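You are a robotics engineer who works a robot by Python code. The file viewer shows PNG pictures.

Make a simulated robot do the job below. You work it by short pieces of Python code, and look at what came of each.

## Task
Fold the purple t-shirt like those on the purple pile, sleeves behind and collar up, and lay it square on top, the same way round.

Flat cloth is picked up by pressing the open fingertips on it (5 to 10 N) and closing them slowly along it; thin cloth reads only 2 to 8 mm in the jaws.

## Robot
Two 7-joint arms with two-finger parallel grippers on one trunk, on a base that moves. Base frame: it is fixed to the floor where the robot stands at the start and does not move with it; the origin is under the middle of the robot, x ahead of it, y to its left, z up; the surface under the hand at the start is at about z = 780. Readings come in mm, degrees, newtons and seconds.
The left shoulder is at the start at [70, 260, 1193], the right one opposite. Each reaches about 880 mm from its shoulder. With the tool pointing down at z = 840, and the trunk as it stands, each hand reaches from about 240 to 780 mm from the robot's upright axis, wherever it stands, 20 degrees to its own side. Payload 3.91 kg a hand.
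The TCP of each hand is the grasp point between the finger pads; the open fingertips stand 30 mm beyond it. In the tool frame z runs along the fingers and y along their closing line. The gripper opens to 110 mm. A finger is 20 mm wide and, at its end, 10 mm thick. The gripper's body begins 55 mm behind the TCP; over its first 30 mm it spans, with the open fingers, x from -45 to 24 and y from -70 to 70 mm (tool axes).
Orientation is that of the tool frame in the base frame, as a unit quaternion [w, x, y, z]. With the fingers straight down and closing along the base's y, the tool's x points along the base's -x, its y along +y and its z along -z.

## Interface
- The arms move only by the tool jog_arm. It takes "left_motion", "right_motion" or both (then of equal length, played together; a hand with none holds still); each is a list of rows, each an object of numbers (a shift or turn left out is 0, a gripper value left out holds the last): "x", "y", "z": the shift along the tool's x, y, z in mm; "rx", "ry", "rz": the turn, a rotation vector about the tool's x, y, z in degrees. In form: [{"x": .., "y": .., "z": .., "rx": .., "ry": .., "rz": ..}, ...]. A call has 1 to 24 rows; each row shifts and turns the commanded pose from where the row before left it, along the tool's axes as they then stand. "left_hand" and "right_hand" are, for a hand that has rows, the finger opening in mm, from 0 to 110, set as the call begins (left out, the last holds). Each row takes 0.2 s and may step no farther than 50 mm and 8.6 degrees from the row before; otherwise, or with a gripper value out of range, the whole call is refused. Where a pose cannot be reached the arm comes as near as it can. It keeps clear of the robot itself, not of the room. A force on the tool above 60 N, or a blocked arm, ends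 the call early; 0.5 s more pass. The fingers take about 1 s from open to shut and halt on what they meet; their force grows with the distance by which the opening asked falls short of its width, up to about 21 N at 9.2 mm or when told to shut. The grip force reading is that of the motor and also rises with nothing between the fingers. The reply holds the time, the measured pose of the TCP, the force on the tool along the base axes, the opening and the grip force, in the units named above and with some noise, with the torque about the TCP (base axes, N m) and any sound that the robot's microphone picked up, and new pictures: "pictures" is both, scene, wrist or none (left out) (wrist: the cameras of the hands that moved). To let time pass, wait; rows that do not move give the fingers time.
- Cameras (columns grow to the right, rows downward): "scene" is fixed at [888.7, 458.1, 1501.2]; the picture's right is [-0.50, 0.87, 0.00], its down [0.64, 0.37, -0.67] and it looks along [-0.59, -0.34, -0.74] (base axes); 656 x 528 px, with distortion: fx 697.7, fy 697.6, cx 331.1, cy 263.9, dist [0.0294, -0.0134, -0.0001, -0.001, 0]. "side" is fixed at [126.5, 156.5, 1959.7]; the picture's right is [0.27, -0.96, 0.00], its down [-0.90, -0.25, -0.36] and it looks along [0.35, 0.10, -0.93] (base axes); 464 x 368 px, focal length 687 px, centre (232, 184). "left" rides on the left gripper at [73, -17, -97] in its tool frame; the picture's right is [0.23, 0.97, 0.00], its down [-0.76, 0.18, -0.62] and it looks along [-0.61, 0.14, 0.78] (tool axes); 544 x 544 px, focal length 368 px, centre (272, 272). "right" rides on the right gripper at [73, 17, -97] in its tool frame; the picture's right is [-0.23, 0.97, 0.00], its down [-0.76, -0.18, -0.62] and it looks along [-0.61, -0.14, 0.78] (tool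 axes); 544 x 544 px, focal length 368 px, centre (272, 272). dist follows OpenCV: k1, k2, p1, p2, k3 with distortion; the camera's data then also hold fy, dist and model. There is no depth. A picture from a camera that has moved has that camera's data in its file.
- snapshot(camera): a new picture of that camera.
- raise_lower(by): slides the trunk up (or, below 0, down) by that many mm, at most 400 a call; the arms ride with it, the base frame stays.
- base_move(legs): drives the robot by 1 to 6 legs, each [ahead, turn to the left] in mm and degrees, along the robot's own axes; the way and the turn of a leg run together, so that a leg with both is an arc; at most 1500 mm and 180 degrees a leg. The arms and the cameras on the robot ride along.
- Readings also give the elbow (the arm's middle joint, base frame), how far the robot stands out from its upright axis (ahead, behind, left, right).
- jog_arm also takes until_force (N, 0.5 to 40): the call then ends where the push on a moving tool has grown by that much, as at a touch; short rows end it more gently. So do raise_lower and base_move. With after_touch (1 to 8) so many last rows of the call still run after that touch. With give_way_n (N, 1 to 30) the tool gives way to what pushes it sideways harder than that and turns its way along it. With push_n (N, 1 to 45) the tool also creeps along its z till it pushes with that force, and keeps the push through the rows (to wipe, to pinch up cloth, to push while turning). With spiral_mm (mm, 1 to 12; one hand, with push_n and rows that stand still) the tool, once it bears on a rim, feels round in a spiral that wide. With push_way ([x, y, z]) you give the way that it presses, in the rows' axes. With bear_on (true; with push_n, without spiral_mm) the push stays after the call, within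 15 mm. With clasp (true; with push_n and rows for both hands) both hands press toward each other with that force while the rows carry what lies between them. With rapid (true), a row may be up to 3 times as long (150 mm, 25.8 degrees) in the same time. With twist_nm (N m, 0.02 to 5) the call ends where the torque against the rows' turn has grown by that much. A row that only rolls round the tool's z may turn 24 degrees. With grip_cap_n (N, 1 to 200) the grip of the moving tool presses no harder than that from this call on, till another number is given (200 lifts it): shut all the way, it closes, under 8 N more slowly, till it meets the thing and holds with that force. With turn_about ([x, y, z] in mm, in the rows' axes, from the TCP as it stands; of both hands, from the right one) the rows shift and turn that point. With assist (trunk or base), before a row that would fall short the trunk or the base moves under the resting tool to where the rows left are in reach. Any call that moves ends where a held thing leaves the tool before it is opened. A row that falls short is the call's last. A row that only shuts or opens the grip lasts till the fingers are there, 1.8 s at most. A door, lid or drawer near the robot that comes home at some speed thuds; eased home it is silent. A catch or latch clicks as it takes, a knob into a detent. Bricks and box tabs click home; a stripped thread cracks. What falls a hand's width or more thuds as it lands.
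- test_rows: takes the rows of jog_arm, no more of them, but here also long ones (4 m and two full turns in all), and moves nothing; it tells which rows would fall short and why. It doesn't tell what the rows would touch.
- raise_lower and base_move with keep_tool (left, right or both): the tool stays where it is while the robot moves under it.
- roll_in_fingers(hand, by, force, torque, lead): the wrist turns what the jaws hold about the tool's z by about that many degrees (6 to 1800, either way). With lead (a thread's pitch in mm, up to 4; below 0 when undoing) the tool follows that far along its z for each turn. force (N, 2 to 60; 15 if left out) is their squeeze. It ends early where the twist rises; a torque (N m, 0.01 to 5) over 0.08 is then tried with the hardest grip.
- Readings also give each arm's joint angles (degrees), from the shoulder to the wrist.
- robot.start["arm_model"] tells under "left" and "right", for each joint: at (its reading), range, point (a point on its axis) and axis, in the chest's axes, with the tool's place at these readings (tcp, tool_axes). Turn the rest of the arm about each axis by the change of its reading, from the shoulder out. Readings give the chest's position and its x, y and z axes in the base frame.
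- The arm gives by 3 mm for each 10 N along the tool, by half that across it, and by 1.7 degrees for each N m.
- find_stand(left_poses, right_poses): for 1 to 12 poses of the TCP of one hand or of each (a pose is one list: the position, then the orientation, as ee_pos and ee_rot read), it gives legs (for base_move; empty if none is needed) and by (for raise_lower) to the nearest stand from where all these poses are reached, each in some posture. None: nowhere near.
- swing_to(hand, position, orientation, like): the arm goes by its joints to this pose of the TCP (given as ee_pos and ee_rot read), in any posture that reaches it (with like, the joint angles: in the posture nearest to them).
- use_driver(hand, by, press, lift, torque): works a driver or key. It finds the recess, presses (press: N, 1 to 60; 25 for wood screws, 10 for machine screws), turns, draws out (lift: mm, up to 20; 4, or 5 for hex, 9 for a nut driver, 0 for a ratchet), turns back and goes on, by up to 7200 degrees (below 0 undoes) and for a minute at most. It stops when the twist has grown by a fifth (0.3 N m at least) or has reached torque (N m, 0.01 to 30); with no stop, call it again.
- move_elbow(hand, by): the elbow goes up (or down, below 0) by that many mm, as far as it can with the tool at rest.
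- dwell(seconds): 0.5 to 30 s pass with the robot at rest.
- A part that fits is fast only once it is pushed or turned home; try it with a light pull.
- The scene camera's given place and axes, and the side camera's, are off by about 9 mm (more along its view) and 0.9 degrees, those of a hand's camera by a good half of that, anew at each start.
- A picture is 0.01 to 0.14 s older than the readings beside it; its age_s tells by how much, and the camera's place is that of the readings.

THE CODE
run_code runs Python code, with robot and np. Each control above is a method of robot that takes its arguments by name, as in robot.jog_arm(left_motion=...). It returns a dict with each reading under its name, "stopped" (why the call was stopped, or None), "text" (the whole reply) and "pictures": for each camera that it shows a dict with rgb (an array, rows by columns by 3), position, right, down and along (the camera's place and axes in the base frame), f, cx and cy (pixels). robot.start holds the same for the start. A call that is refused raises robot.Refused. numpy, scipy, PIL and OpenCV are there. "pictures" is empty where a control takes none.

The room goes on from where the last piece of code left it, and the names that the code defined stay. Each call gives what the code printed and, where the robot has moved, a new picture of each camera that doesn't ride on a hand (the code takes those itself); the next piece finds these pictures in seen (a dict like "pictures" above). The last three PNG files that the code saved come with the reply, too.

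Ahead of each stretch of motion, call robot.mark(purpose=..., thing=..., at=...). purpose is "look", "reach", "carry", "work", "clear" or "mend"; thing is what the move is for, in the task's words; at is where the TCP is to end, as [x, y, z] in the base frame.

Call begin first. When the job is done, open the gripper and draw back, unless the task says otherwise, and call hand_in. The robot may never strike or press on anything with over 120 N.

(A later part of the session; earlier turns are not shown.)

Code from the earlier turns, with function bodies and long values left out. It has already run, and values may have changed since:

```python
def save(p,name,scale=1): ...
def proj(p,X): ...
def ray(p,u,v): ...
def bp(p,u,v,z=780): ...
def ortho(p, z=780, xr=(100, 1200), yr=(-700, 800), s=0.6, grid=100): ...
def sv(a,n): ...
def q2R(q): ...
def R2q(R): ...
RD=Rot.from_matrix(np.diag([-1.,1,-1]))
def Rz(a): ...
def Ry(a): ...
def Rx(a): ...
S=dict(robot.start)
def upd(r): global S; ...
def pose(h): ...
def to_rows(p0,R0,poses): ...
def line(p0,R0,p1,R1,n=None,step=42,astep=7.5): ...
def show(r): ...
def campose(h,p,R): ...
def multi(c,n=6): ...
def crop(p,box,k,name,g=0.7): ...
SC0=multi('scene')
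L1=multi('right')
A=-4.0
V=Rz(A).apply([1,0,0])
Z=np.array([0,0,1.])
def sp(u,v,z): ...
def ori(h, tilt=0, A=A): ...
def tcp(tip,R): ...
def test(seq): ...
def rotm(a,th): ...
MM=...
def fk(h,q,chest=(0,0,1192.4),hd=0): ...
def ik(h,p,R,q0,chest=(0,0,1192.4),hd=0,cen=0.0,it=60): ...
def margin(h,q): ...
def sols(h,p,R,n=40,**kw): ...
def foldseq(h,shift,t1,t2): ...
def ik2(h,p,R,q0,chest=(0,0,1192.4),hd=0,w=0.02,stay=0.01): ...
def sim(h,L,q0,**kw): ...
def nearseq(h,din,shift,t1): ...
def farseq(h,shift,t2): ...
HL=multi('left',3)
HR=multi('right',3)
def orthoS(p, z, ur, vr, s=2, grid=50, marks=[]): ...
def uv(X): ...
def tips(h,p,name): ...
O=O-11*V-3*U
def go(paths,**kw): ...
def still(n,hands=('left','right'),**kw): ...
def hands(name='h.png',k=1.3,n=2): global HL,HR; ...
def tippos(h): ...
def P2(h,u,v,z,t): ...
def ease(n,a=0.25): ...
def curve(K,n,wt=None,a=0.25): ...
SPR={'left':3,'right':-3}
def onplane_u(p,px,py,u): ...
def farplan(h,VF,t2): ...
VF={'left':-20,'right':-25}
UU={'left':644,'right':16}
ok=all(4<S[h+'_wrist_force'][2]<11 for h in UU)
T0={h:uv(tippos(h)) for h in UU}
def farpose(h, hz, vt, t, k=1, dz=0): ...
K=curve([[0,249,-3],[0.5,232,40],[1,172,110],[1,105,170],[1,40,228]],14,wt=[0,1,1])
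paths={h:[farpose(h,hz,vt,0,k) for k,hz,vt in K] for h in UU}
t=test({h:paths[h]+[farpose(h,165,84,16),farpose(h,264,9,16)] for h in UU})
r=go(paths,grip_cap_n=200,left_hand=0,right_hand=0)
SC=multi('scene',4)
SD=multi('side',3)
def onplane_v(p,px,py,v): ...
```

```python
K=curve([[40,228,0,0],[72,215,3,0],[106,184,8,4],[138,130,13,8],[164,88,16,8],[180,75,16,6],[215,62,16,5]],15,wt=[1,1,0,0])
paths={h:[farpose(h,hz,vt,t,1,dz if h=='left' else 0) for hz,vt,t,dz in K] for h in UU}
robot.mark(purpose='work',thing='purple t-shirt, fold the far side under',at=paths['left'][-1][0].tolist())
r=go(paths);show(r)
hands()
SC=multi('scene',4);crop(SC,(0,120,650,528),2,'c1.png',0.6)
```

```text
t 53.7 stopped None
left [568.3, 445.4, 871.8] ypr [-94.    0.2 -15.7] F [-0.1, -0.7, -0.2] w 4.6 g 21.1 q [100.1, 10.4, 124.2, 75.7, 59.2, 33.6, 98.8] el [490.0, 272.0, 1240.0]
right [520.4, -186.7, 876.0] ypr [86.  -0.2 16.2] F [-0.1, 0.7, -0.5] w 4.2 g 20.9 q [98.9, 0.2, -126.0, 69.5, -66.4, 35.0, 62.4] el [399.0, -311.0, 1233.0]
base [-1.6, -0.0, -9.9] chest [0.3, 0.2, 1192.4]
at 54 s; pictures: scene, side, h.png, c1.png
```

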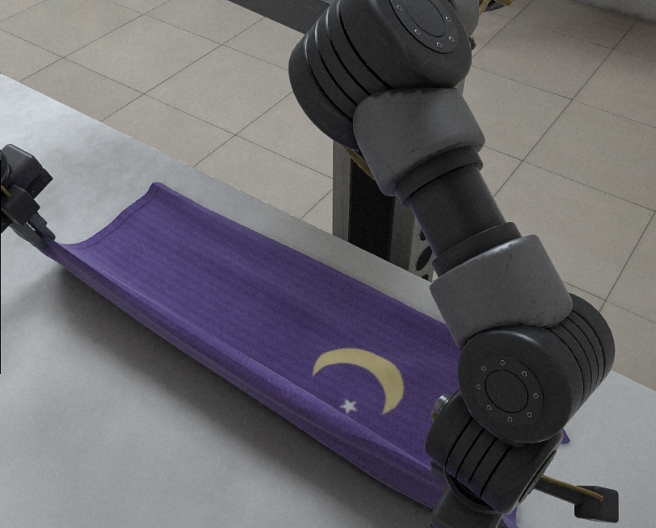

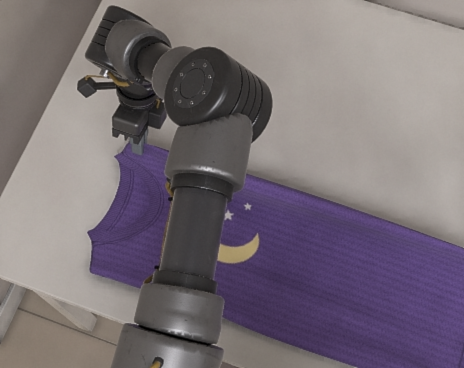

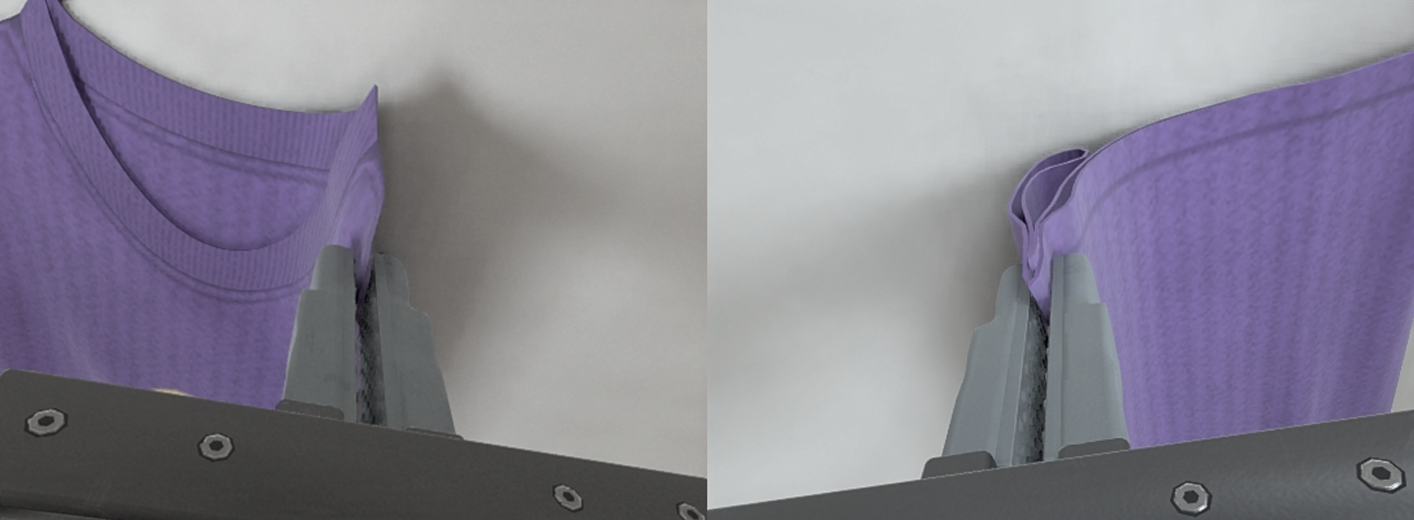

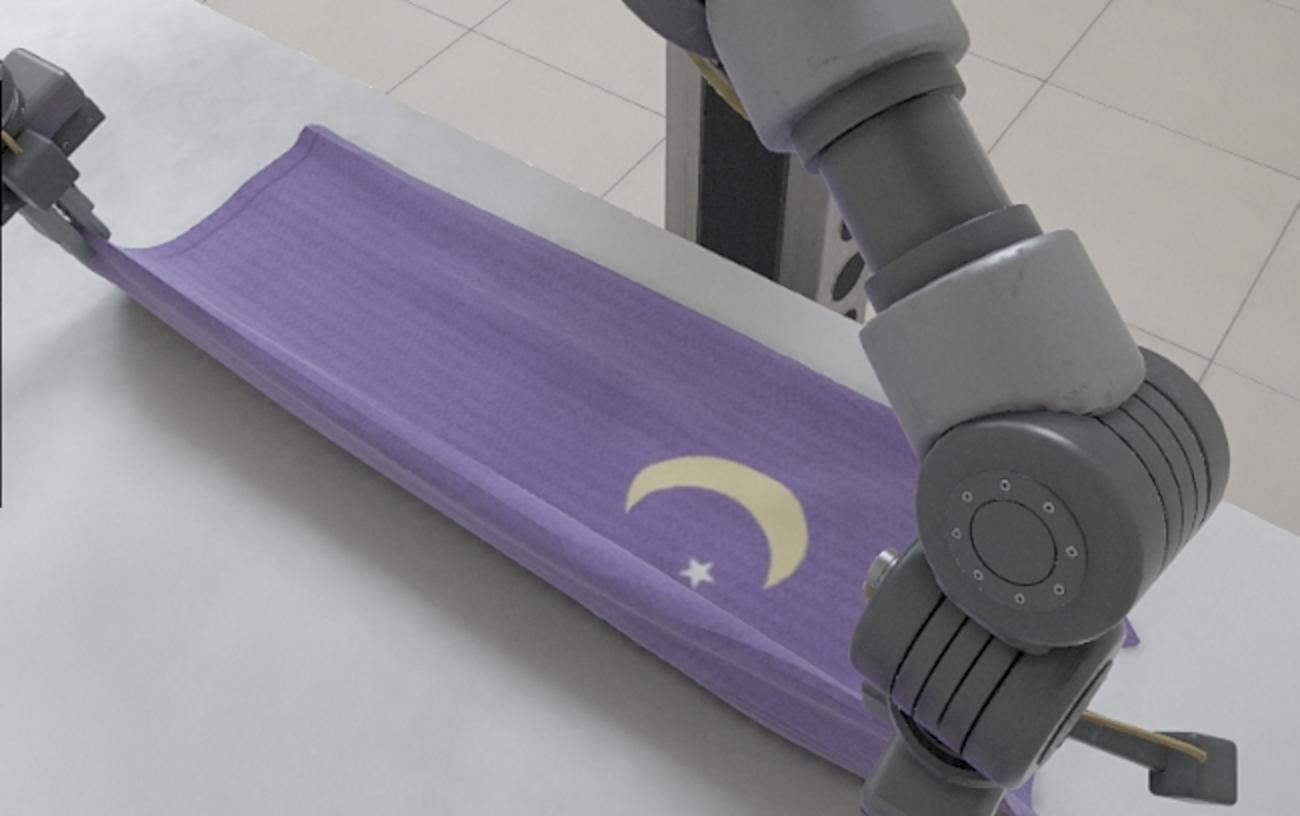

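```python
K=curve([[215,62,16,5],[243,35,17,2],[260,8,17,0]],6,wt=[1,1,0,0])
paths={h:[farpose(h,hz,vt,t,1,dz if h=='left' else 0) for hz,vt,t,dz in K] for h in UU}
REL=[[264,10,16],[270,12,14],[280,18,10],[290,34,5],[290,60,0]]
t=test({h:paths[h]+[farpose(h,*k) for k in REL] for h in UU});print(t)
if 'every row' in t:
    robot.mark(purpose='work',thing='purple t-shirt, fold the far side under',at=paths['left'][-1][0].tolist())
    r=go(paths);show(r)
    hands()
    SC=multi('scene',4);SD=multi('side',3)
    sv(np.vstack([orthoS(SC,788,(-50,750),(-380,80),s=1),orthoS(SD,788,(-50,750),(-380,80),s=1)]),'o1.png')
```

```text
every row is in reach
t 55.5 stopped None
left [613.6, 442.1, 822.3] ypr [-93.7  -0.2 -16.9] F [0.0, -0.5, 0.1] w 4.6 g 21.5 q [92.8, 18.7, 136.5, 53.2, 56.6, 44.8, 108.9] el [486.0, 321.9, 1187.0]
right [565.3, -190.5, 823.4] ypr [85.9  0.2 16.8] F [0.1, 0.8, 0.1] w 4.2 g 20.9 q [90.2, -11.2, -141.3, 42.2, -63.1, 49.5, 51.6] el [402.0, -242.0, 1170.0]
base [-1.6, -0.0, -9.9] chest [0.1, 0.2, 1192.4]
at 56 s; pictures: scene, side, h.png, o1.png
```

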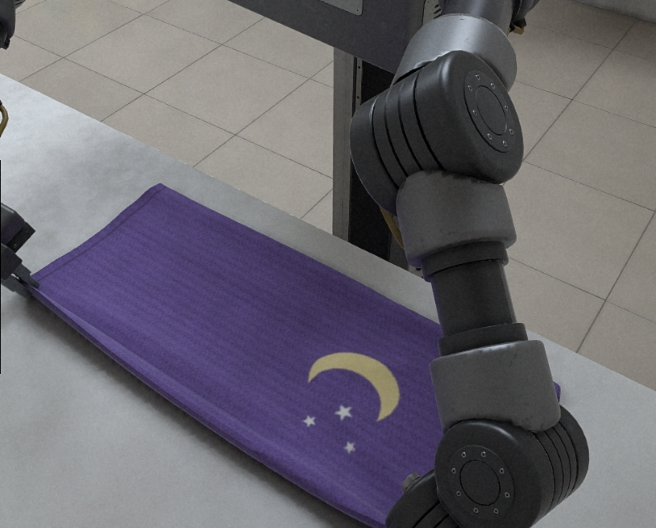

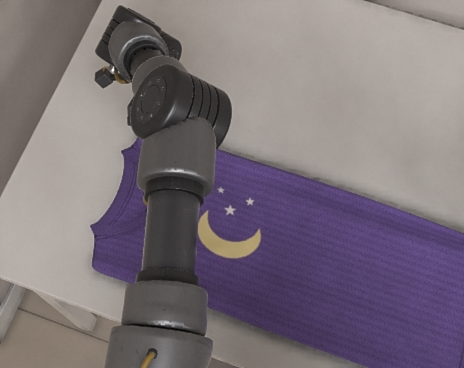

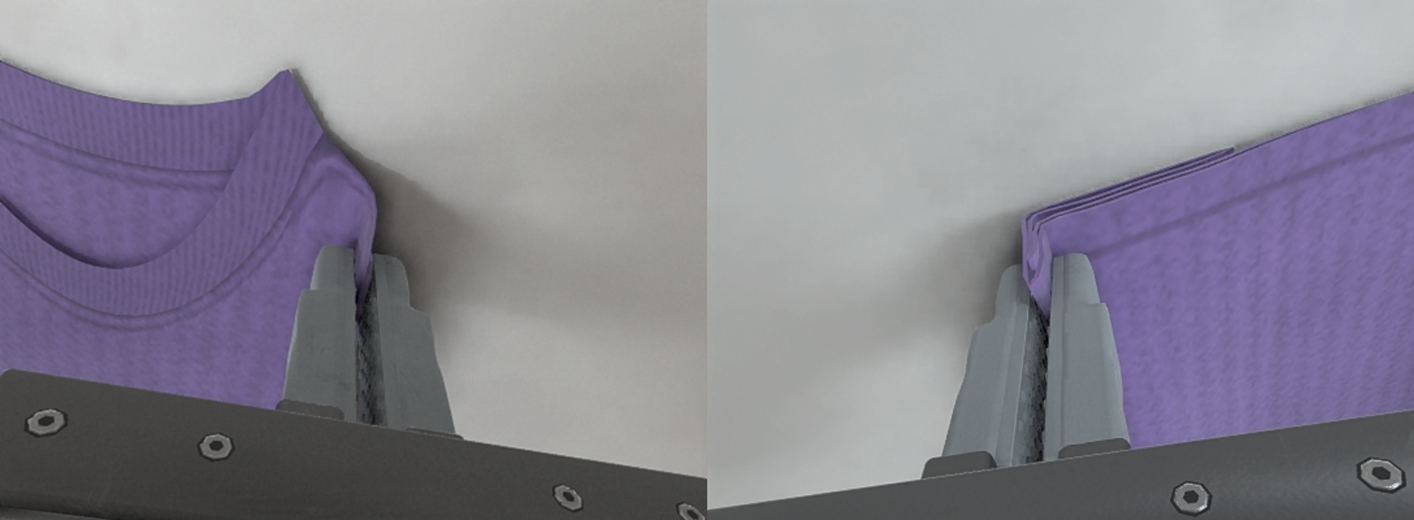

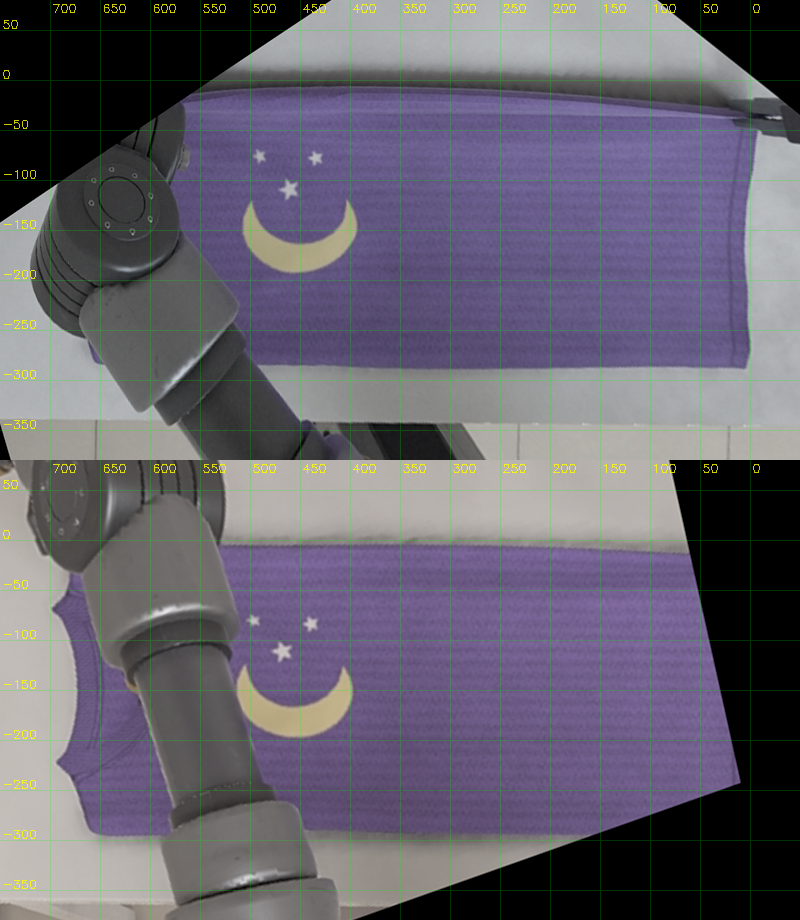

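```python
paths={h:[farpose(h,*k) for k in REL+[[280,90,0]]] for h in UU}
robot.mark(purpose='clear',thing='purple t-shirt, far fold',at=paths['left'][-1][0].tolist())
r=go(paths,left_hand=60,right_hand=60);show(r)
hands()
SC=multi('scene',4);SD=multi('side',3)
sv(np.vstack([orthoS(SC,788,(-50,750),(-380,80),s=1.3),orthoS(SD,788,(-50,750),(-380,80),s=1.3)]),'o1.png')
sv(np.hstack([orthoS(HL,788,(500,750),(-200,100)),orthoS(HR,788,(-80,170),(-200,100))]),'o2.png')
```

```text
t 57.4 stopped None
left [624.8, 440.9, 906.4] ypr [-94.1   0.2  -0.1] F [0.4, 0.5, 0.4] w 60.4 g 0.0 q [104.5, 9.2, 122.0, 77.1, 58.9, 21.5, 97.8] el [486.0, 266.0, 1268.0]
right [576.7, -190.0, 906.0] ypr [86.   0.2 -0. ] F [-0.3, -0.1, 0.4] w 59.7 g 0.1 q [101.9, 2.6, -121.6, 71.6, -63.9, 20.7, 64.5] el [394.0, -324.0, 1254.0]
base [-1.6, -0.0, -9.9] chest [-0.1, 0.3, 1191.7]
at 57 s; pictures: scene, side, h.png, o1.png, o2.png
```

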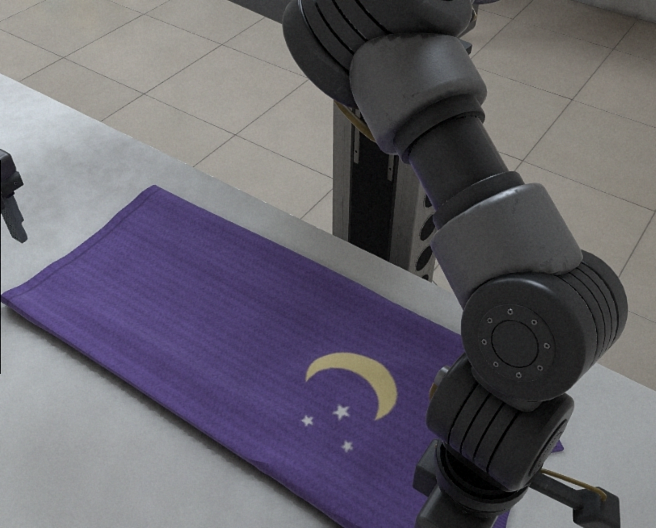

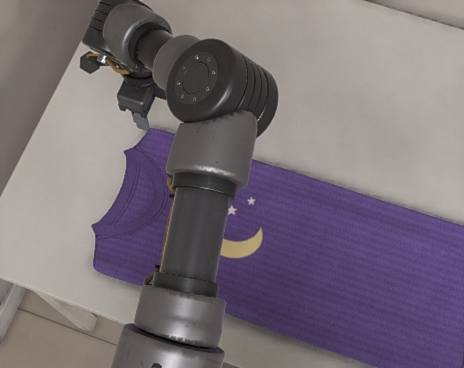

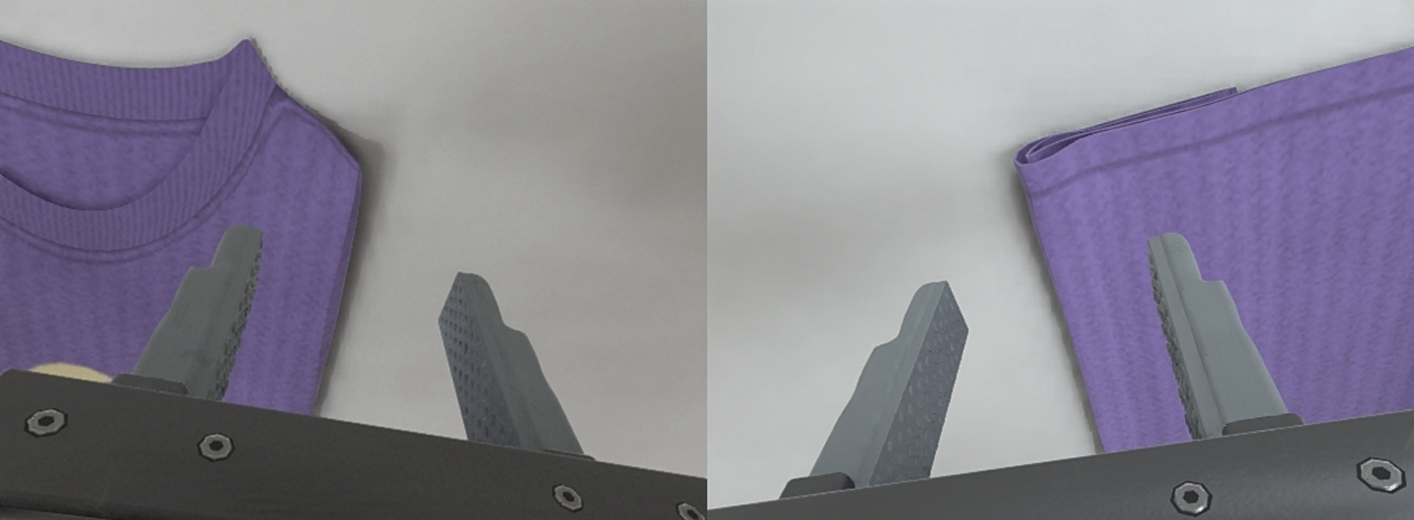

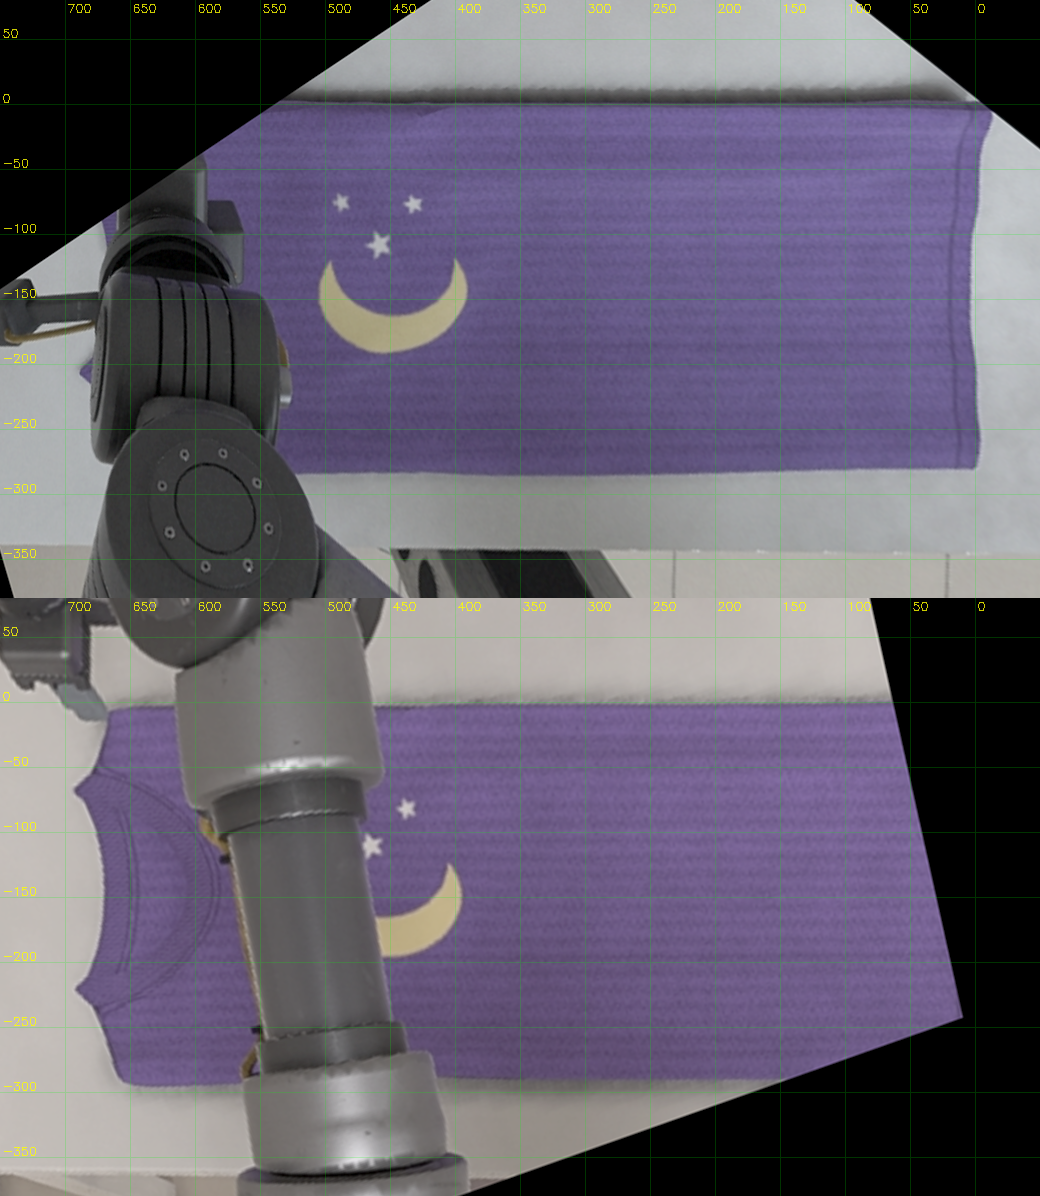

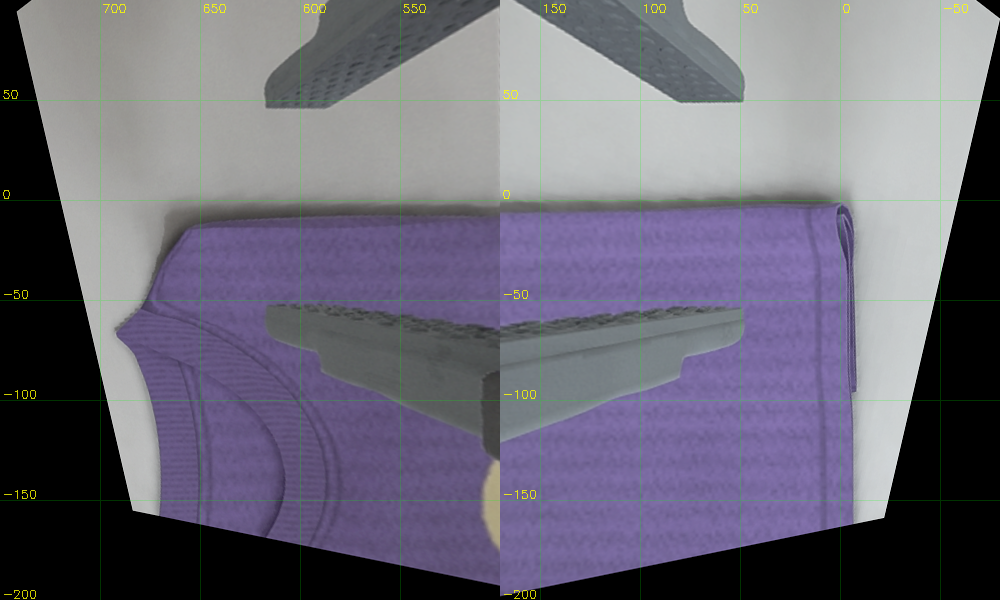

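```python
crop(SC0,(200,0,500,300),3,'c1.png',0.6)
crop(SD,(0,250,160,368),6,'c2.png',0.7)
crop(L1,(0,0,544,400),2,'c3.png',0.8)
for px in[(325,230),(404,262),(427,262),(213,5),(432,70),(470,25)]:
    d=ray(SC0,*px);o=np.array(SC0['position'])
    print(px,[ (o+d*(y-o[1])/d[1]).round().tolist() for y in(-150,-90,-70,70,90,150)])
print('table edge',[bp(L1,*p).round().tolist() for p in[(77,0),(60,275),(130,308),(265,352)]])
```

```text
(325, 230) [[-142.0, -150.0, 313.0], [-40.0, -90.0, 430.0], [-6.0, -70.0, 469.0], [231.0, 70.0, 743.0], [265.0, 90.0, 782.0], [366.0, 150.0, 899.0]]
(404, 262) [[-691.0, -150.0, -319.0], [-535.0, -90.0, -140.0], [-483.0, -70.0, -80.0], [-119.0, 70.0, 339.0], [-67.0, 90.0, 399.0], [88.0, 150.0, 579.0]]
(427, 262) [[-944.0, -150.0, -559.0], [-764.0, -90.0, -355.0], [-703.0, -70.0, -288.0], [-281.0, 70.0, 187.0], [-221.0, 90.0, 254.0], [-40.0, 150.0, 458.0]]
(213, 5) [[162.0, -150.0, 1019.0], [233.0, -90.0, 1067.0], [257.0, -70.0, 1083.0], [425.0, 70.0, 1194.0], [449.0, 90.0, 1210.0], [520.0, 150.0, 1257.0]]
(432, 70) [[-737.0, -150.0, 428.0], [-577.0, -90.0, 533.0], [-523.0, -70.0, 569.0], [-149.0, 70.0, 816.0], [-95.0, 90.0, 851.0], [65.0, 150.0, 957.0]]
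(470, 25) [[-1012.0, -150.0, 431.0], [-824.0, -90.0, 537.0], [-762.0, -70.0, 572.0], [-324.0, 70.0, 818.0], [-262.0, 90.0, 853.0], [-74.0, 150.0, 959.0]]
table edge [[215.0, -345.0, 780.0], [182.0, -852.0, 780.0], [328.0, -897.0, 780.0], [656.0, -920.0, 780.0]]
at 57 s; pictures: c1.png, c2.png, c3.png
```

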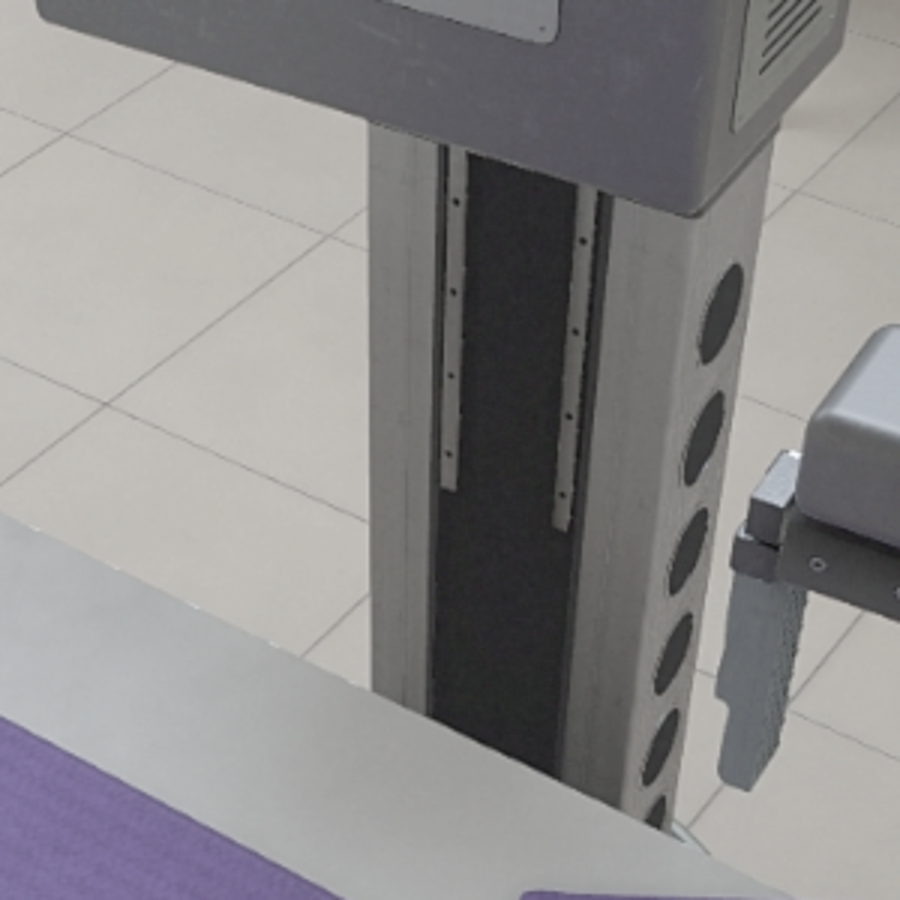

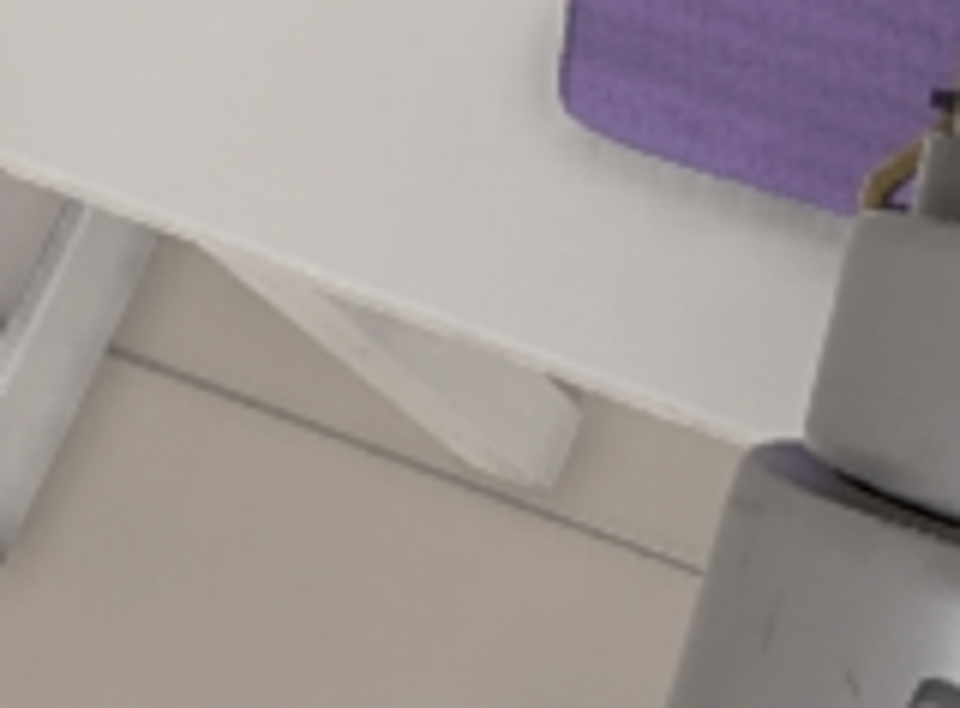

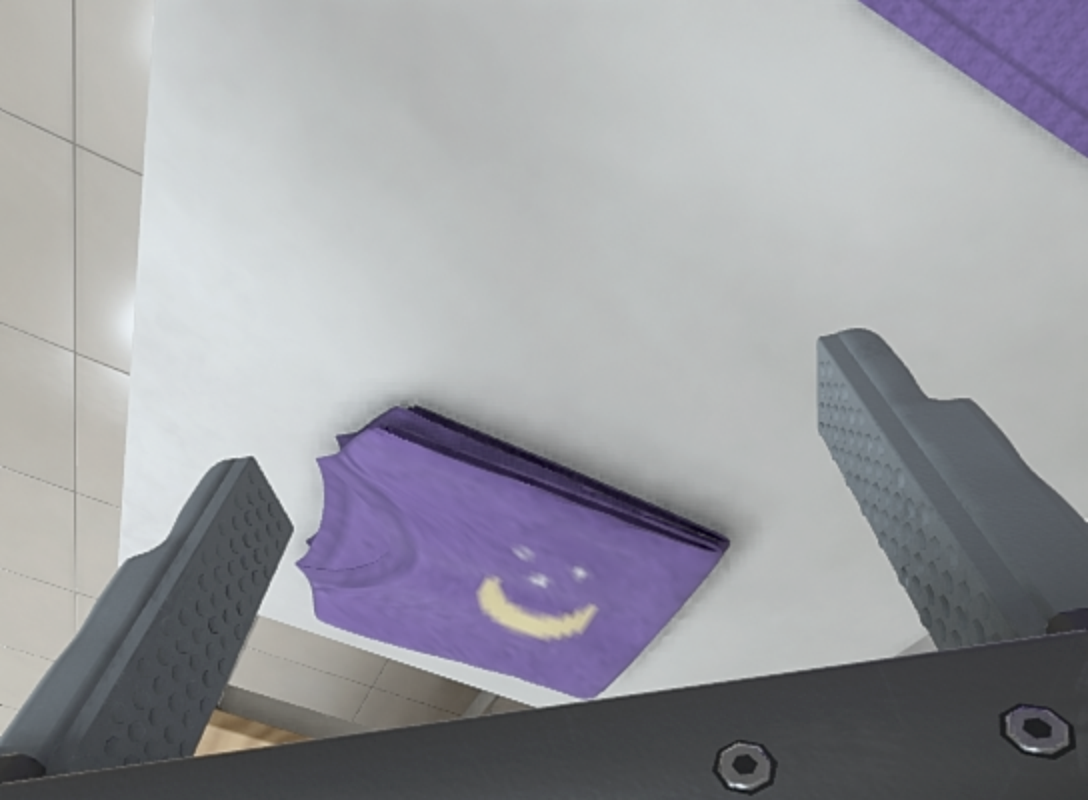

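```python
print('leg foot',[bp(SD,*p,z=0).round().tolist() for p in[(91.7,331.7),(96.7,318.3),(78.3,328.3)]])
print('table near edge',[bp(SD,*p).round().tolist() for p in[(0,276),(125,324)]],'left edge',[bp(SD,*p).round().tolist() for p in[(0,198),(101,0)]])
print('wall right',[bp(L1,*p,z=0).round().tolist() for p in[(113,343),(165,361),(240,350)]])
UM=329; VM={'left':-45,'right':-260}; YW={'left':-180,'right':0}
def mid(h,z): 
    R=Rz(A+YW[h])*RD; return (tcp(sp(UM,VM[h],z),R),R)
SEP=VM['left']-VM['right']
def pair(h,c,yaw,tilt=0,sep=None):
    # c: middle between the fingertips; yaw: direction from collar to fold edge (0 = +x); tilt>0: hands lean to the fold side
    sep=SEP if sep is None else sep
    R=Rz(yaw)*Ry(tilt)*Rz(-90 if h=='left' else 90)*RD
    tip=np.array(c,float)+Rz(yaw).apply([0,sep/2 if h=='left' else -sep/2,0]); return (tcp(tip,R),R)
C0=sp(UM,(VM['left']+VM['right'])/2,0); Y0=A-90
for h in UU: print(mid(h,783)[0],pair(h,C0+783*Z,Y0)[0],(mid(h,783)[1].inv()*pair(h,C0,Y0)[1]).magnitude())
for cc in([450,-80],[480,-60],[500,0]):
  for zt in (1165,):
    seq={h:[pair(h,C0+850*Z,Y0),pair(h,C0+783*Z,Y0),pair(h,C0+1140*Z,Y0),pair(h,[(C0[0]+cc[0])/2,(C0[1]+cc[1])/2,zt],-50),pair(h,cc+[zt],-5)] for h in UU}
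    print(cc,zt,test(seq))
```

```text
leg foot [[323.0, 622.0, 0.0], [363.0, 621.0, 0.0], [322.0, 662.0, 0.0]]
table near edge [[293.0, 624.0, 780.0], [272.0, 386.0, 780.0]] left edge [[429.0, 680.0, 780.0], [888.0, 647.0, 780.0]]
wall right [[105.0, -2487.0, 0.0], [457.0, -2544.0, 0.0], [876.0, -2164.0, 0.0]]
[572.87702363 126.11224291 813.        ] [572.87702363 126.11224291 813.        ] 6.938893903907227e-17
[358.40075282 141.10988477 813.        ] [358.40075282 141.10988477 813.        ] 1.3877787807814454e-17
[450, -80] 1165 left hand would fall short: row 1, 2, 3, 4, 5 (row 1: the arm would meet the robot's body; short by 49.0 mm and 13.0 degrees; another posture of the arm reaches the last pose; with assist the robot looks for a place from which the rows are in reach)
right hand would fall short: row 1, 2, 3, 4, 5 (row 1: joint 2, 5, 7 at its end (1 is at the shoulder); short by 69.0 mm and 15.0 degrees; another posture of the arm reaches the last pose; with assist the robot looks for a place from which the rows are in reach)
[480, -60] 1165 left hand would fall short: row 1, 2, 3, 4, 5 (row 1: the arm would meet the robot's body; short by 49.0 mm and 13.0 degrees; another posture of the arm reaches the last pose; with assist the robot looks for a place from which the rows are in reach)
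right hand would fall short: row 1, 2, 3, 4, 5 (row 1: joint 2, 5, 7 at its end (1 is at the shoulder); short by 69.0 mm and 15.0 degrees; another posture of the arm reaches the last pose; with assist the robot looks for a place from which the rows are in reach)
[500, 0] 1165 left hand would fall short: row 1, 2, 3, 4, 5 (row 1: the arm would meet the robot's body; short by 49.0 mm and 13.0 degrees; another posture of the arm reaches the last pose; with assist the robot looks for a place from which the rows are in reach)
right hand would fall short: row 1, 2, 3, 4 (row 1: joint 2, 5, 7 at its end (1 is at the shoulder); short by 69.0 mm and 15.0 degrees; another posture of the arm reaches the last pose; with assist the robot looks for a place from which the rows are in reach)
at 57 s; pictures: scene, side
```

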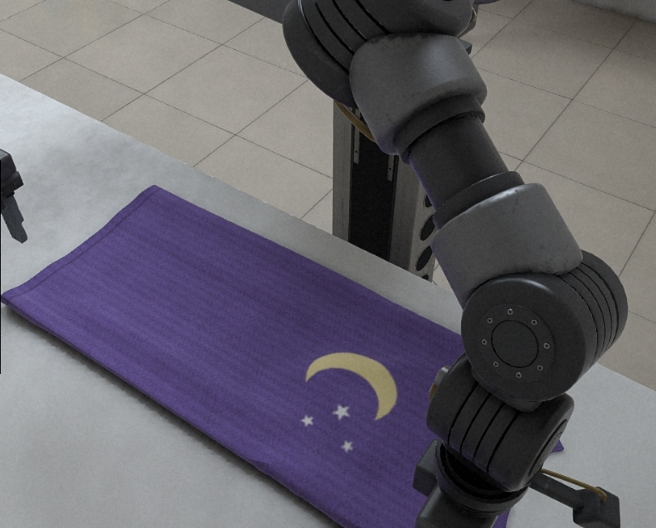

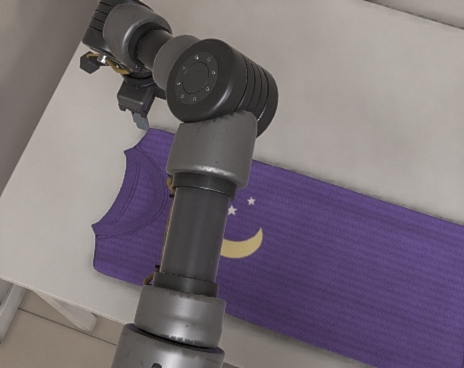

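```python
def asfrom(pr,bx,by,hd,dz=0):
    # pose as it would stand to the robot if the base were at bx,by,hd
    c=np.array(S['chest position']); h0=np.degrees(np.arctan2(S['chest axes'][0][1],S['chest axes'][0][0]))
    T=Rz(h0-hd); p,R=pr
    return (T.apply(p-np.array([bx,by,dz]))+np.array([c[0],c[1],0]),T*R)
def short(t): 
    import re
    return [re.sub(r'\(1 is at the shoulder\)|would fall short|; with assist.*','',l)[:150] for l in t.split('\n')]
for hd in(0,6,12,18):
  for bx,by in[(0,0),(-40,-8)]:
    cc=Rz(hd).apply([470,0,0])[:2]+[bx,by]
    seq={h:[asfrom(p,bx,by,hd) for p in[pair(h,C0+850*Z,Y0),pair(h,C0+783*Z,Y0),pair(h,C0+960*Z,Y0),pair(h,C0+1140*Z,Y0),pair(h,[*(C0[:2]+cc)/2,1165],(Y0+hd)/2),pair(h,[*cc,1165],hd)]] for h in UU}
    print(hd,bx,by,short(test(seq)))
```

```text
0 0 0 ["left hand : row 1, 2, 3, 4, 5, 6 (row 1: the arm would meet the robot's body; short by 128.0 mm and 31.0 degrees; another posture of the arm reaches t", 'right hand : row 1, 2, 3, 4, 5, 6 (row 1: joint 5, 7 at its end ; short by 75.0 mm and 23.0 degrees; another posture of the arm reaches the last pose']
0 -40 -8 ['left hand : row 1, 2, 3, 4, 5, 6 (row 1: joint 2, 3 at its end ; short by 59.0 mm and 14.0 degrees; another posture of the arm reaches the last pose', 'right hand : row 1, 2, 3, 4, 5, 6 (row 1: joint 5, 7 at its end ; short by 51.0 mm and 16.0 degrees; another posture of the arm reaches the last pose']
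6 0 0 ["left hand : row 1, 2, 3, 4, 5, 6 (row 1: the arm would meet the robot's body; short by 194.0 mm and 43.0 degrees; another posture of the arm reaches t", 'right hand : row 1, 2, 3, 4, 5, 6 (row 1: joint 5, 7 at its end ; short by 76.0 mm and 26.0 degrees; another posture of the arm reaches the last pose']
6 -40 -8 ["left hand : row 1, 2, 3, 4, 5, 6 (row 1: the arm would meet the robot's body; short by 145.0 mm and 31.0 degrees; another posture of the arm reaches t", 'right hand : row 1, 2, 3, 4, 5, 6 (row 1: joint 5, 7 at its end ; short by 55.0 mm and 21.0 degrees; another posture of the arm reaches the last pose']
12 0 0 ["left hand : row 1, 2, 3, 4, 5, 6 (row 1: the arm would meet the robot's body; short by 240.0 mm and 50.0 degrees; another posture of the arm reaches t", 'right hand : row 1, 2, 3, 4, 5 (row 1: joint 5, 7 at its end ; short by 75.0 mm and 31.0 degrees; another posture of the arm reaches the last pose']
12 -40 -8 ["left hand : row 1, 2, 3, 4, 5, 6 (row 1: the arm would meet the robot's body; short by 225.0 mm and 46.0 degrees; another posture of the arm reaches t", 'right hand : row 1, 2, 3, 4, 5 (row 1: joint 5, 7 at its end ; short by 55.0 mm and 26.0 degrees; another posture of the arm reaches the last pose']
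18 0 0 ["left hand : row 1, 2, 3, 4, 5, 6 (row 1: the arm would meet the robot's body; short by 323.0 mm and 63.0 degrees; another posture of the arm reaches t", 'right hand : row 1, 2, 3, 4, 5 (row 1: joint 5, 7 at its end ; short by 74.0 mm and 36.0 degrees; another posture of the arm reaches the last pose']
18 -40 -8 ["left hand : row 1, 2, 3, 4, 5, 6 (row 1: the arm would meet the robot's body; short by 306.0 mm and 59.0 degrees; another posture of the arm reaches t", 'right hand : row 1, 2, 3, 4, 5 (row 1: joint 5, 7 at its end ; short by 54.0 mm and 30.0 degrees; another posture of the arm reaches the last pose']
at 57 s; pictures: scene, side
```

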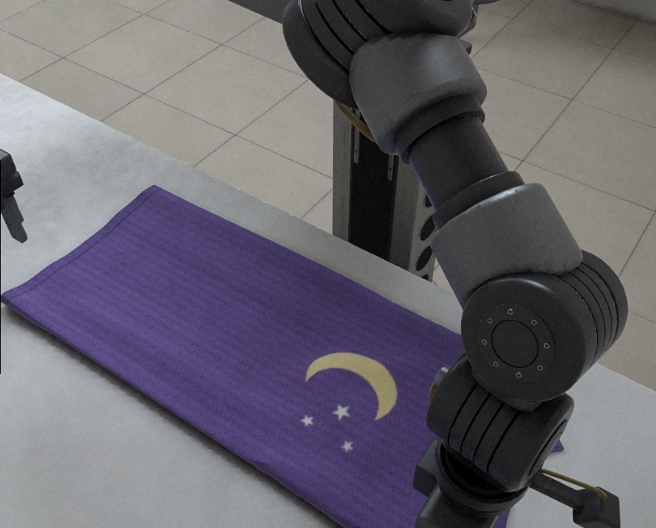

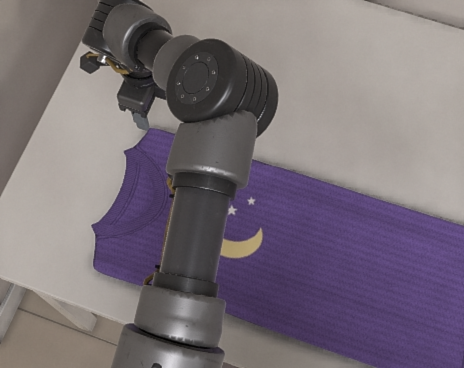

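```python
def best(h,x,y,z,cz=1192,tilt=0):
    sg=1 if h=='left' else -1; b=-999;bq=None
    R=Ry(tilt)*Rz(-90*sg)*RD
    for q0 in ([100,0,120*sg,95,58*sg,10,80],[100,40,-120*sg,95,-60*sg,10,30 if sg>0 else 120],[120,20,80*sg,95,70*sg,10,80]):
        old=MM[h]['rng'].copy(); MM[h]['rng'][6]=[-720,720]
        q,e,_=ik2(h,tcp([x,y,z],R),R,q0,chest=(0,0,cz),stay=0.0005); m=margin(h,q) if e<2 else -e
        MM[h]['rng']=old
        if m>b: b=m;bq=q
    return b,bq
for z in(783,1165):
    print('right hand, z',z,' y:',list(range(-200,201,50)))
    for x in range(300,651,70):
        print(x,[ (round(b),round(q[4])) for b,q in [best('right',x,y,z) for y in range(-200,201,50)]])
```

```text
right hand, z 783  y: [-200, -150, -100, -50, 0, 50, 100, 150, 200]
300 [(4, -63), (7, -63), (11, -63), (17, -64), (12, -65), (6, -67), (0, -68), (-17, -84), (-53, -84)]
370 [(16, -64), (19, -63), (21, -63), (21, -63), (17, -64), (11, -65), (4, -67), (-4, -84), (-43, -84)]
440 [(21, -63), (22, -62), (22, -62), (22, -62), (19, -63), (12, -65), (5, -67), (-6, -83), (-47, -80)]
510 [(21, -63), (21, -63), (21, -63), (21, -63), (19, -64), (11, -66), (2, -67), (-25, -79), (-63, -75)]
580 [(21, -63), (21, -63), (20, -64), (19, -65), (14, -66), (4, -66), (-22, -65), (-56, -68), (-91, -71)]
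650 [(19, -65), (19, -65), (18, -65), (9, -59), (0, 52), (-25, 53), (-61, -42), (-95, -47), (-130, -53)]
right hand, z 1165  y: [-200, -150, -100, -50, 0, 50, 100, 150, 200]
300 [(4, -66), (7, -63), (12, -61), (17, -60), (24, -59), (20, -58), (12, -57), (5, -55), (-16, -40)]
370 [(16, -68), (19, -65), (21, -63), (23, -61), (24, -60), (18, -59), (11, -58), (3, -56), (-27, -45)]
440 [(16, -68), (19, -65), (21, -63), (22, -62), (22, -61), (15, -60), (7, -58), (-7, -46), (-44, -43)]
510 [(17, -67), (18, -66), (20, -64), (21, -63), (16, -62), (9, -59), (0, -51), (-31, -34), (-67, -35)]
580 [(10, -68), (12, -66), (13, -64), (12, -62), (7, -56), (1, -42), (-23, -18), (-57, -14), (-94, -22)]
650 [(-7, -79), (-10, -74), (-14, -69), (-21, -62), (-30, -55), (-41, -48), (-60, -30), (-88, -15), (-124, -3)]
at 57 s; pictures: none, as the robot has not moved
```

```python
FL={'left':0,'right':0}
def pair(h,c,yaw,tilt=0,sep=None,fl=None):
    sep=SEP if sep is None else sep; fl=FL[h] if fl is None else fl
    R=Rz(yaw)*Ry(tilt)*Rz((-90 if h=='left' else 90)+fl)*RD
    tip=np.array(c,float)+Rz(yaw).apply([0,sep/2 if h=='left' else -sep/2,0]); return (tcp(tip,R),R)
def plan3(h,hd,fl,bx=0,by=0):
    cc=Rz(hd).apply([470,0,0])[:2]+[bx,by]
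    return [pair(h,C0+850*Z,Y0,fl=fl),pair(h,C0+783*Z,Y0,fl=fl),pair(h,C0+960*Z,Y0,fl=fl),pair(h,C0+1140*Z,Y0,fl=fl),pair(h,[*(C0[:2]+cc)/2,1165],(Y0+hd)/2,fl=fl),pair(h,[*cc,1165],hd,fl=fl)]
for hd in(8,12,16):
    for h in UU:
        for fl in(0,180):
            L=plan3(h,hd,fl); p,R=pose(h); L=[(Rz(hd+10).apply(p),Rz(hd+10)*R)]+L
            out,qs=sim(h,L,S[h+'_joint angles'],hd=hd)
            print(hd,h,fl,out,[round(q[6]) for q in qs])
    for fl in[(0,180),(180,180),(0,0),(180,0)]:
        seq={h:[asfrom(p,0,0,hd) for p in plan3(h,hd,f)] for h,f in zip(UU,fl)}
        print('   ',fl,short(test(seq)))
```

```text
8 left 0 [(0, 25), (64, 0), (37, 0), (63, 0), (59, 0), (53, 0), (88, 0)] [98, 84, 99, 76, 63, 106, 144]
8 left 180 [(0, 25), (196, 0), (192, 0), (205, 0), (230, 0), (331, 0), (423, 0)] [98, 172, 172, 172, 172, 172, 172]
8 right 0 [(0, 20), (123, 0), (99, 0), (134, 0), (128, 0), (65, 0), (0, 20)] [64, 172, 172, 172, 172, 158, 88]
8 right 180 [(0, 20), (0, 6), (0, 5), (0, 6), (0, 10), (0, 17), (0, 21)] [64, 38, 32, 42, 37, -21, -92]
    (0, 180) ["left hand : row 1, 2, 3, 4, 5, 6 (row 1: the arm would meet the robot's body; short by 212.0 mm and 46.0 degrees; another posture of the arm reaches t", 'right hand : row 3 (row 3: the arm would meet the other arm; short by 50.0 mm and 0.0 degrees; another posture of the arm reaches the last pose']
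    (180, 180) ["left hand : row 1, 2, 3, 4, 5, 6 (row 1: the arm would meet the robot's body; short by 188.0 mm and 27.0 degrees; another posture of the arm reaches t", 'right hand : row 3, 4, 5, 6 (row 3: the arm would meet the other arm; short by 51.0 mm and 0.0 degrees; another posture of the arm reaches the last po']
    (0, 0) ["left hand : row 1, 2, 3, 4, 5, 6 (row 1: the arm would meet the robot's body; short by 212.0 mm and 46.0 degrees; another posture of the arm reaches t", 'right hand : row 1, 2, 3, 4, 5 (row 1: joint 5, 7 at its end ; short by 75.0 mm and 28.0 degrees; another posture of the arm reaches the last pose']
    (180, 0) ["left hand : row 1, 2, 3, 4, 5, 6 (row 1: the arm would meet the robot's body; short by 188.0 mm and 27.0 degrees; another posture of the arm reaches t", 'right hand : row 1, 2, 3, 4, 5 (row 1: joint 5, 7 at its end ; short by 75.0 mm and 28.0 degrees; another posture of the arm reaches the last pose']
12 left 0 [(0, 25), (72, 0), (23, 0), (56, 0), (91, 0), (81, 0), (88, 0)] [98, 89, 92, 79, 65, 105, 144]
12 left 180 [(0, 25), (219, 0), (213, 0), (230, 0), (254, 0), (337, 0), (423, 0)] [98, 172, 172, 172, 172, 172, 172]
12 right 0 [(0, 20), (137, 0), (113, 0), (147, 0), (140, 0), (75, 0), (0, 20)] [64, 172, 172, 172, 172, 159, 88]
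12 right 180 [(0, 20), (0, 9), (0, 9), (0, 9), (0, 13), (0, 20), (0, 21)] [64, 41, 36, 45, 40, -19, -92]
    (0, 180) ["left hand : row 1, 2, 3, 4, 5, 6 (row 1: the arm would meet the robot's body; short by 240.0 mm and 50.0 degrees; another posture of the arm reaches t", 'right hand : row 3, 4, 5 (row 3: the arm would meet the other arm; short by 22.0 mm and 0.0 degrees; another posture of the arm reaches the last pose']
    (180, 180) ["left hand : row 1, 2, 3, 4, 5, 6 (row 1: the arm would meet the robot's body; short by 245.0 mm and 31.0 degrees; another posture of the arm reaches t", 'right hand : row 3, 4, 5 (row 3: the arm would meet the other arm; short by 25.0 mm and 0.0 degrees; another posture of the arm reaches the last pose']
    (0, 0) ["left hand : row 1, 2, 3, 4, 5, 6 (row 1: the arm would meet the robot's body; short by 240.0 mm and 50.0 degrees; another posture of the arm reaches t", 'right hand : row 1, 2, 3, 4, 5 (row 1: joint 5, 7 at its end ; short by 75.0 mm and 31.0 degrees; another posture of the arm reaches the last pose']
    (180, 0) ["left hand : row 1, 2, 3, 4, 5, 6 (row 1: the arm would meet the robot's body; short by 227.0 mm and 28.0 degrees; another posture of the arm reaches t", 'right hand : row 1, 2, 3, 4, 5 (row 1: joint 5, 7 at its end ; short by 75.0 mm and 31.0 degrees; another posture of the arm reaches the last pose']
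16 left 0 [(0, 25), (73, 0), (21, 0), (56, 0), (121, 0), (109, 0), (88, 0)] [98, 85, 78, 83, 70, 105, 144]
16 left 180 [(0, 25), (243, 0), (235, 0), (256, 0), (279, 0), (343, 0), (423, 0)] [98, 172, 172, 172, 172, 172, 172]
16 right 0 [(0, 20), (151, 0), (125, 0), (162, 0), (153, 0), (86, 0), (0, 20)] [64, 172, 172, 172, 172, 161, 88]
16 right 180 [(0, 20), (0, 13), (0, 13), (0, 13), (0, 17), (0, 23), (0, 21)] [64, 45, 40, 49, 43, -18, -92]
    (0, 180) ["left hand : row 1, 2, 3, 4, 5, 6 (row 1: the arm would meet the robot's body; short by 301.0 mm and 60.0 degrees; another posture of the arm reaches t", 'right hand : row 4 (row 4: the arm would meet the other arm; short by 125.0 mm and 0.0 degrees; another posture of the arm reaches the last pose']
    (180, 180) ["left hand : row 1, 2, 3, 4, 5, 6 (row 1: the arm would meet the robot's body; short by 277.0 mm and 31.0 degrees; another posture of the arm reaches t", 'right hand : row 4 (row 4: the arm would meet the other arm; short by 125.0 mm and 0.0 degrees; another posture of the arm reaches the last pose']
    (0, 0) ["left hand : row 1, 2, 3, 4, 5, 6 (row 1: the arm would meet the robot's body; short by 301.0 mm and 60.0 degrees; another posture of the arm reaches t", 'right hand : row 1, 2, 3, 4, 5 (row 1: joint 5, 7 at its end ; short by 75.0 mm and 34.0 degrees; another posture of the arm reaches the last pose']
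    (180, 0) ["left hand : row 1, 2, 3, 4, 5, 6 (row 1: the arm would meet the robot's body; short by 269.0 mm and 29.0 degrees; another posture of the arm reaches t", 'right hand : row 1, 2, 3, 4, 5 (row 1: joint 5, 7 at its end ; short by 75.0 mm and 34.0 degrees; another posture of the arm reaches the last pose']
at 57 s; pictures: scene, side
```

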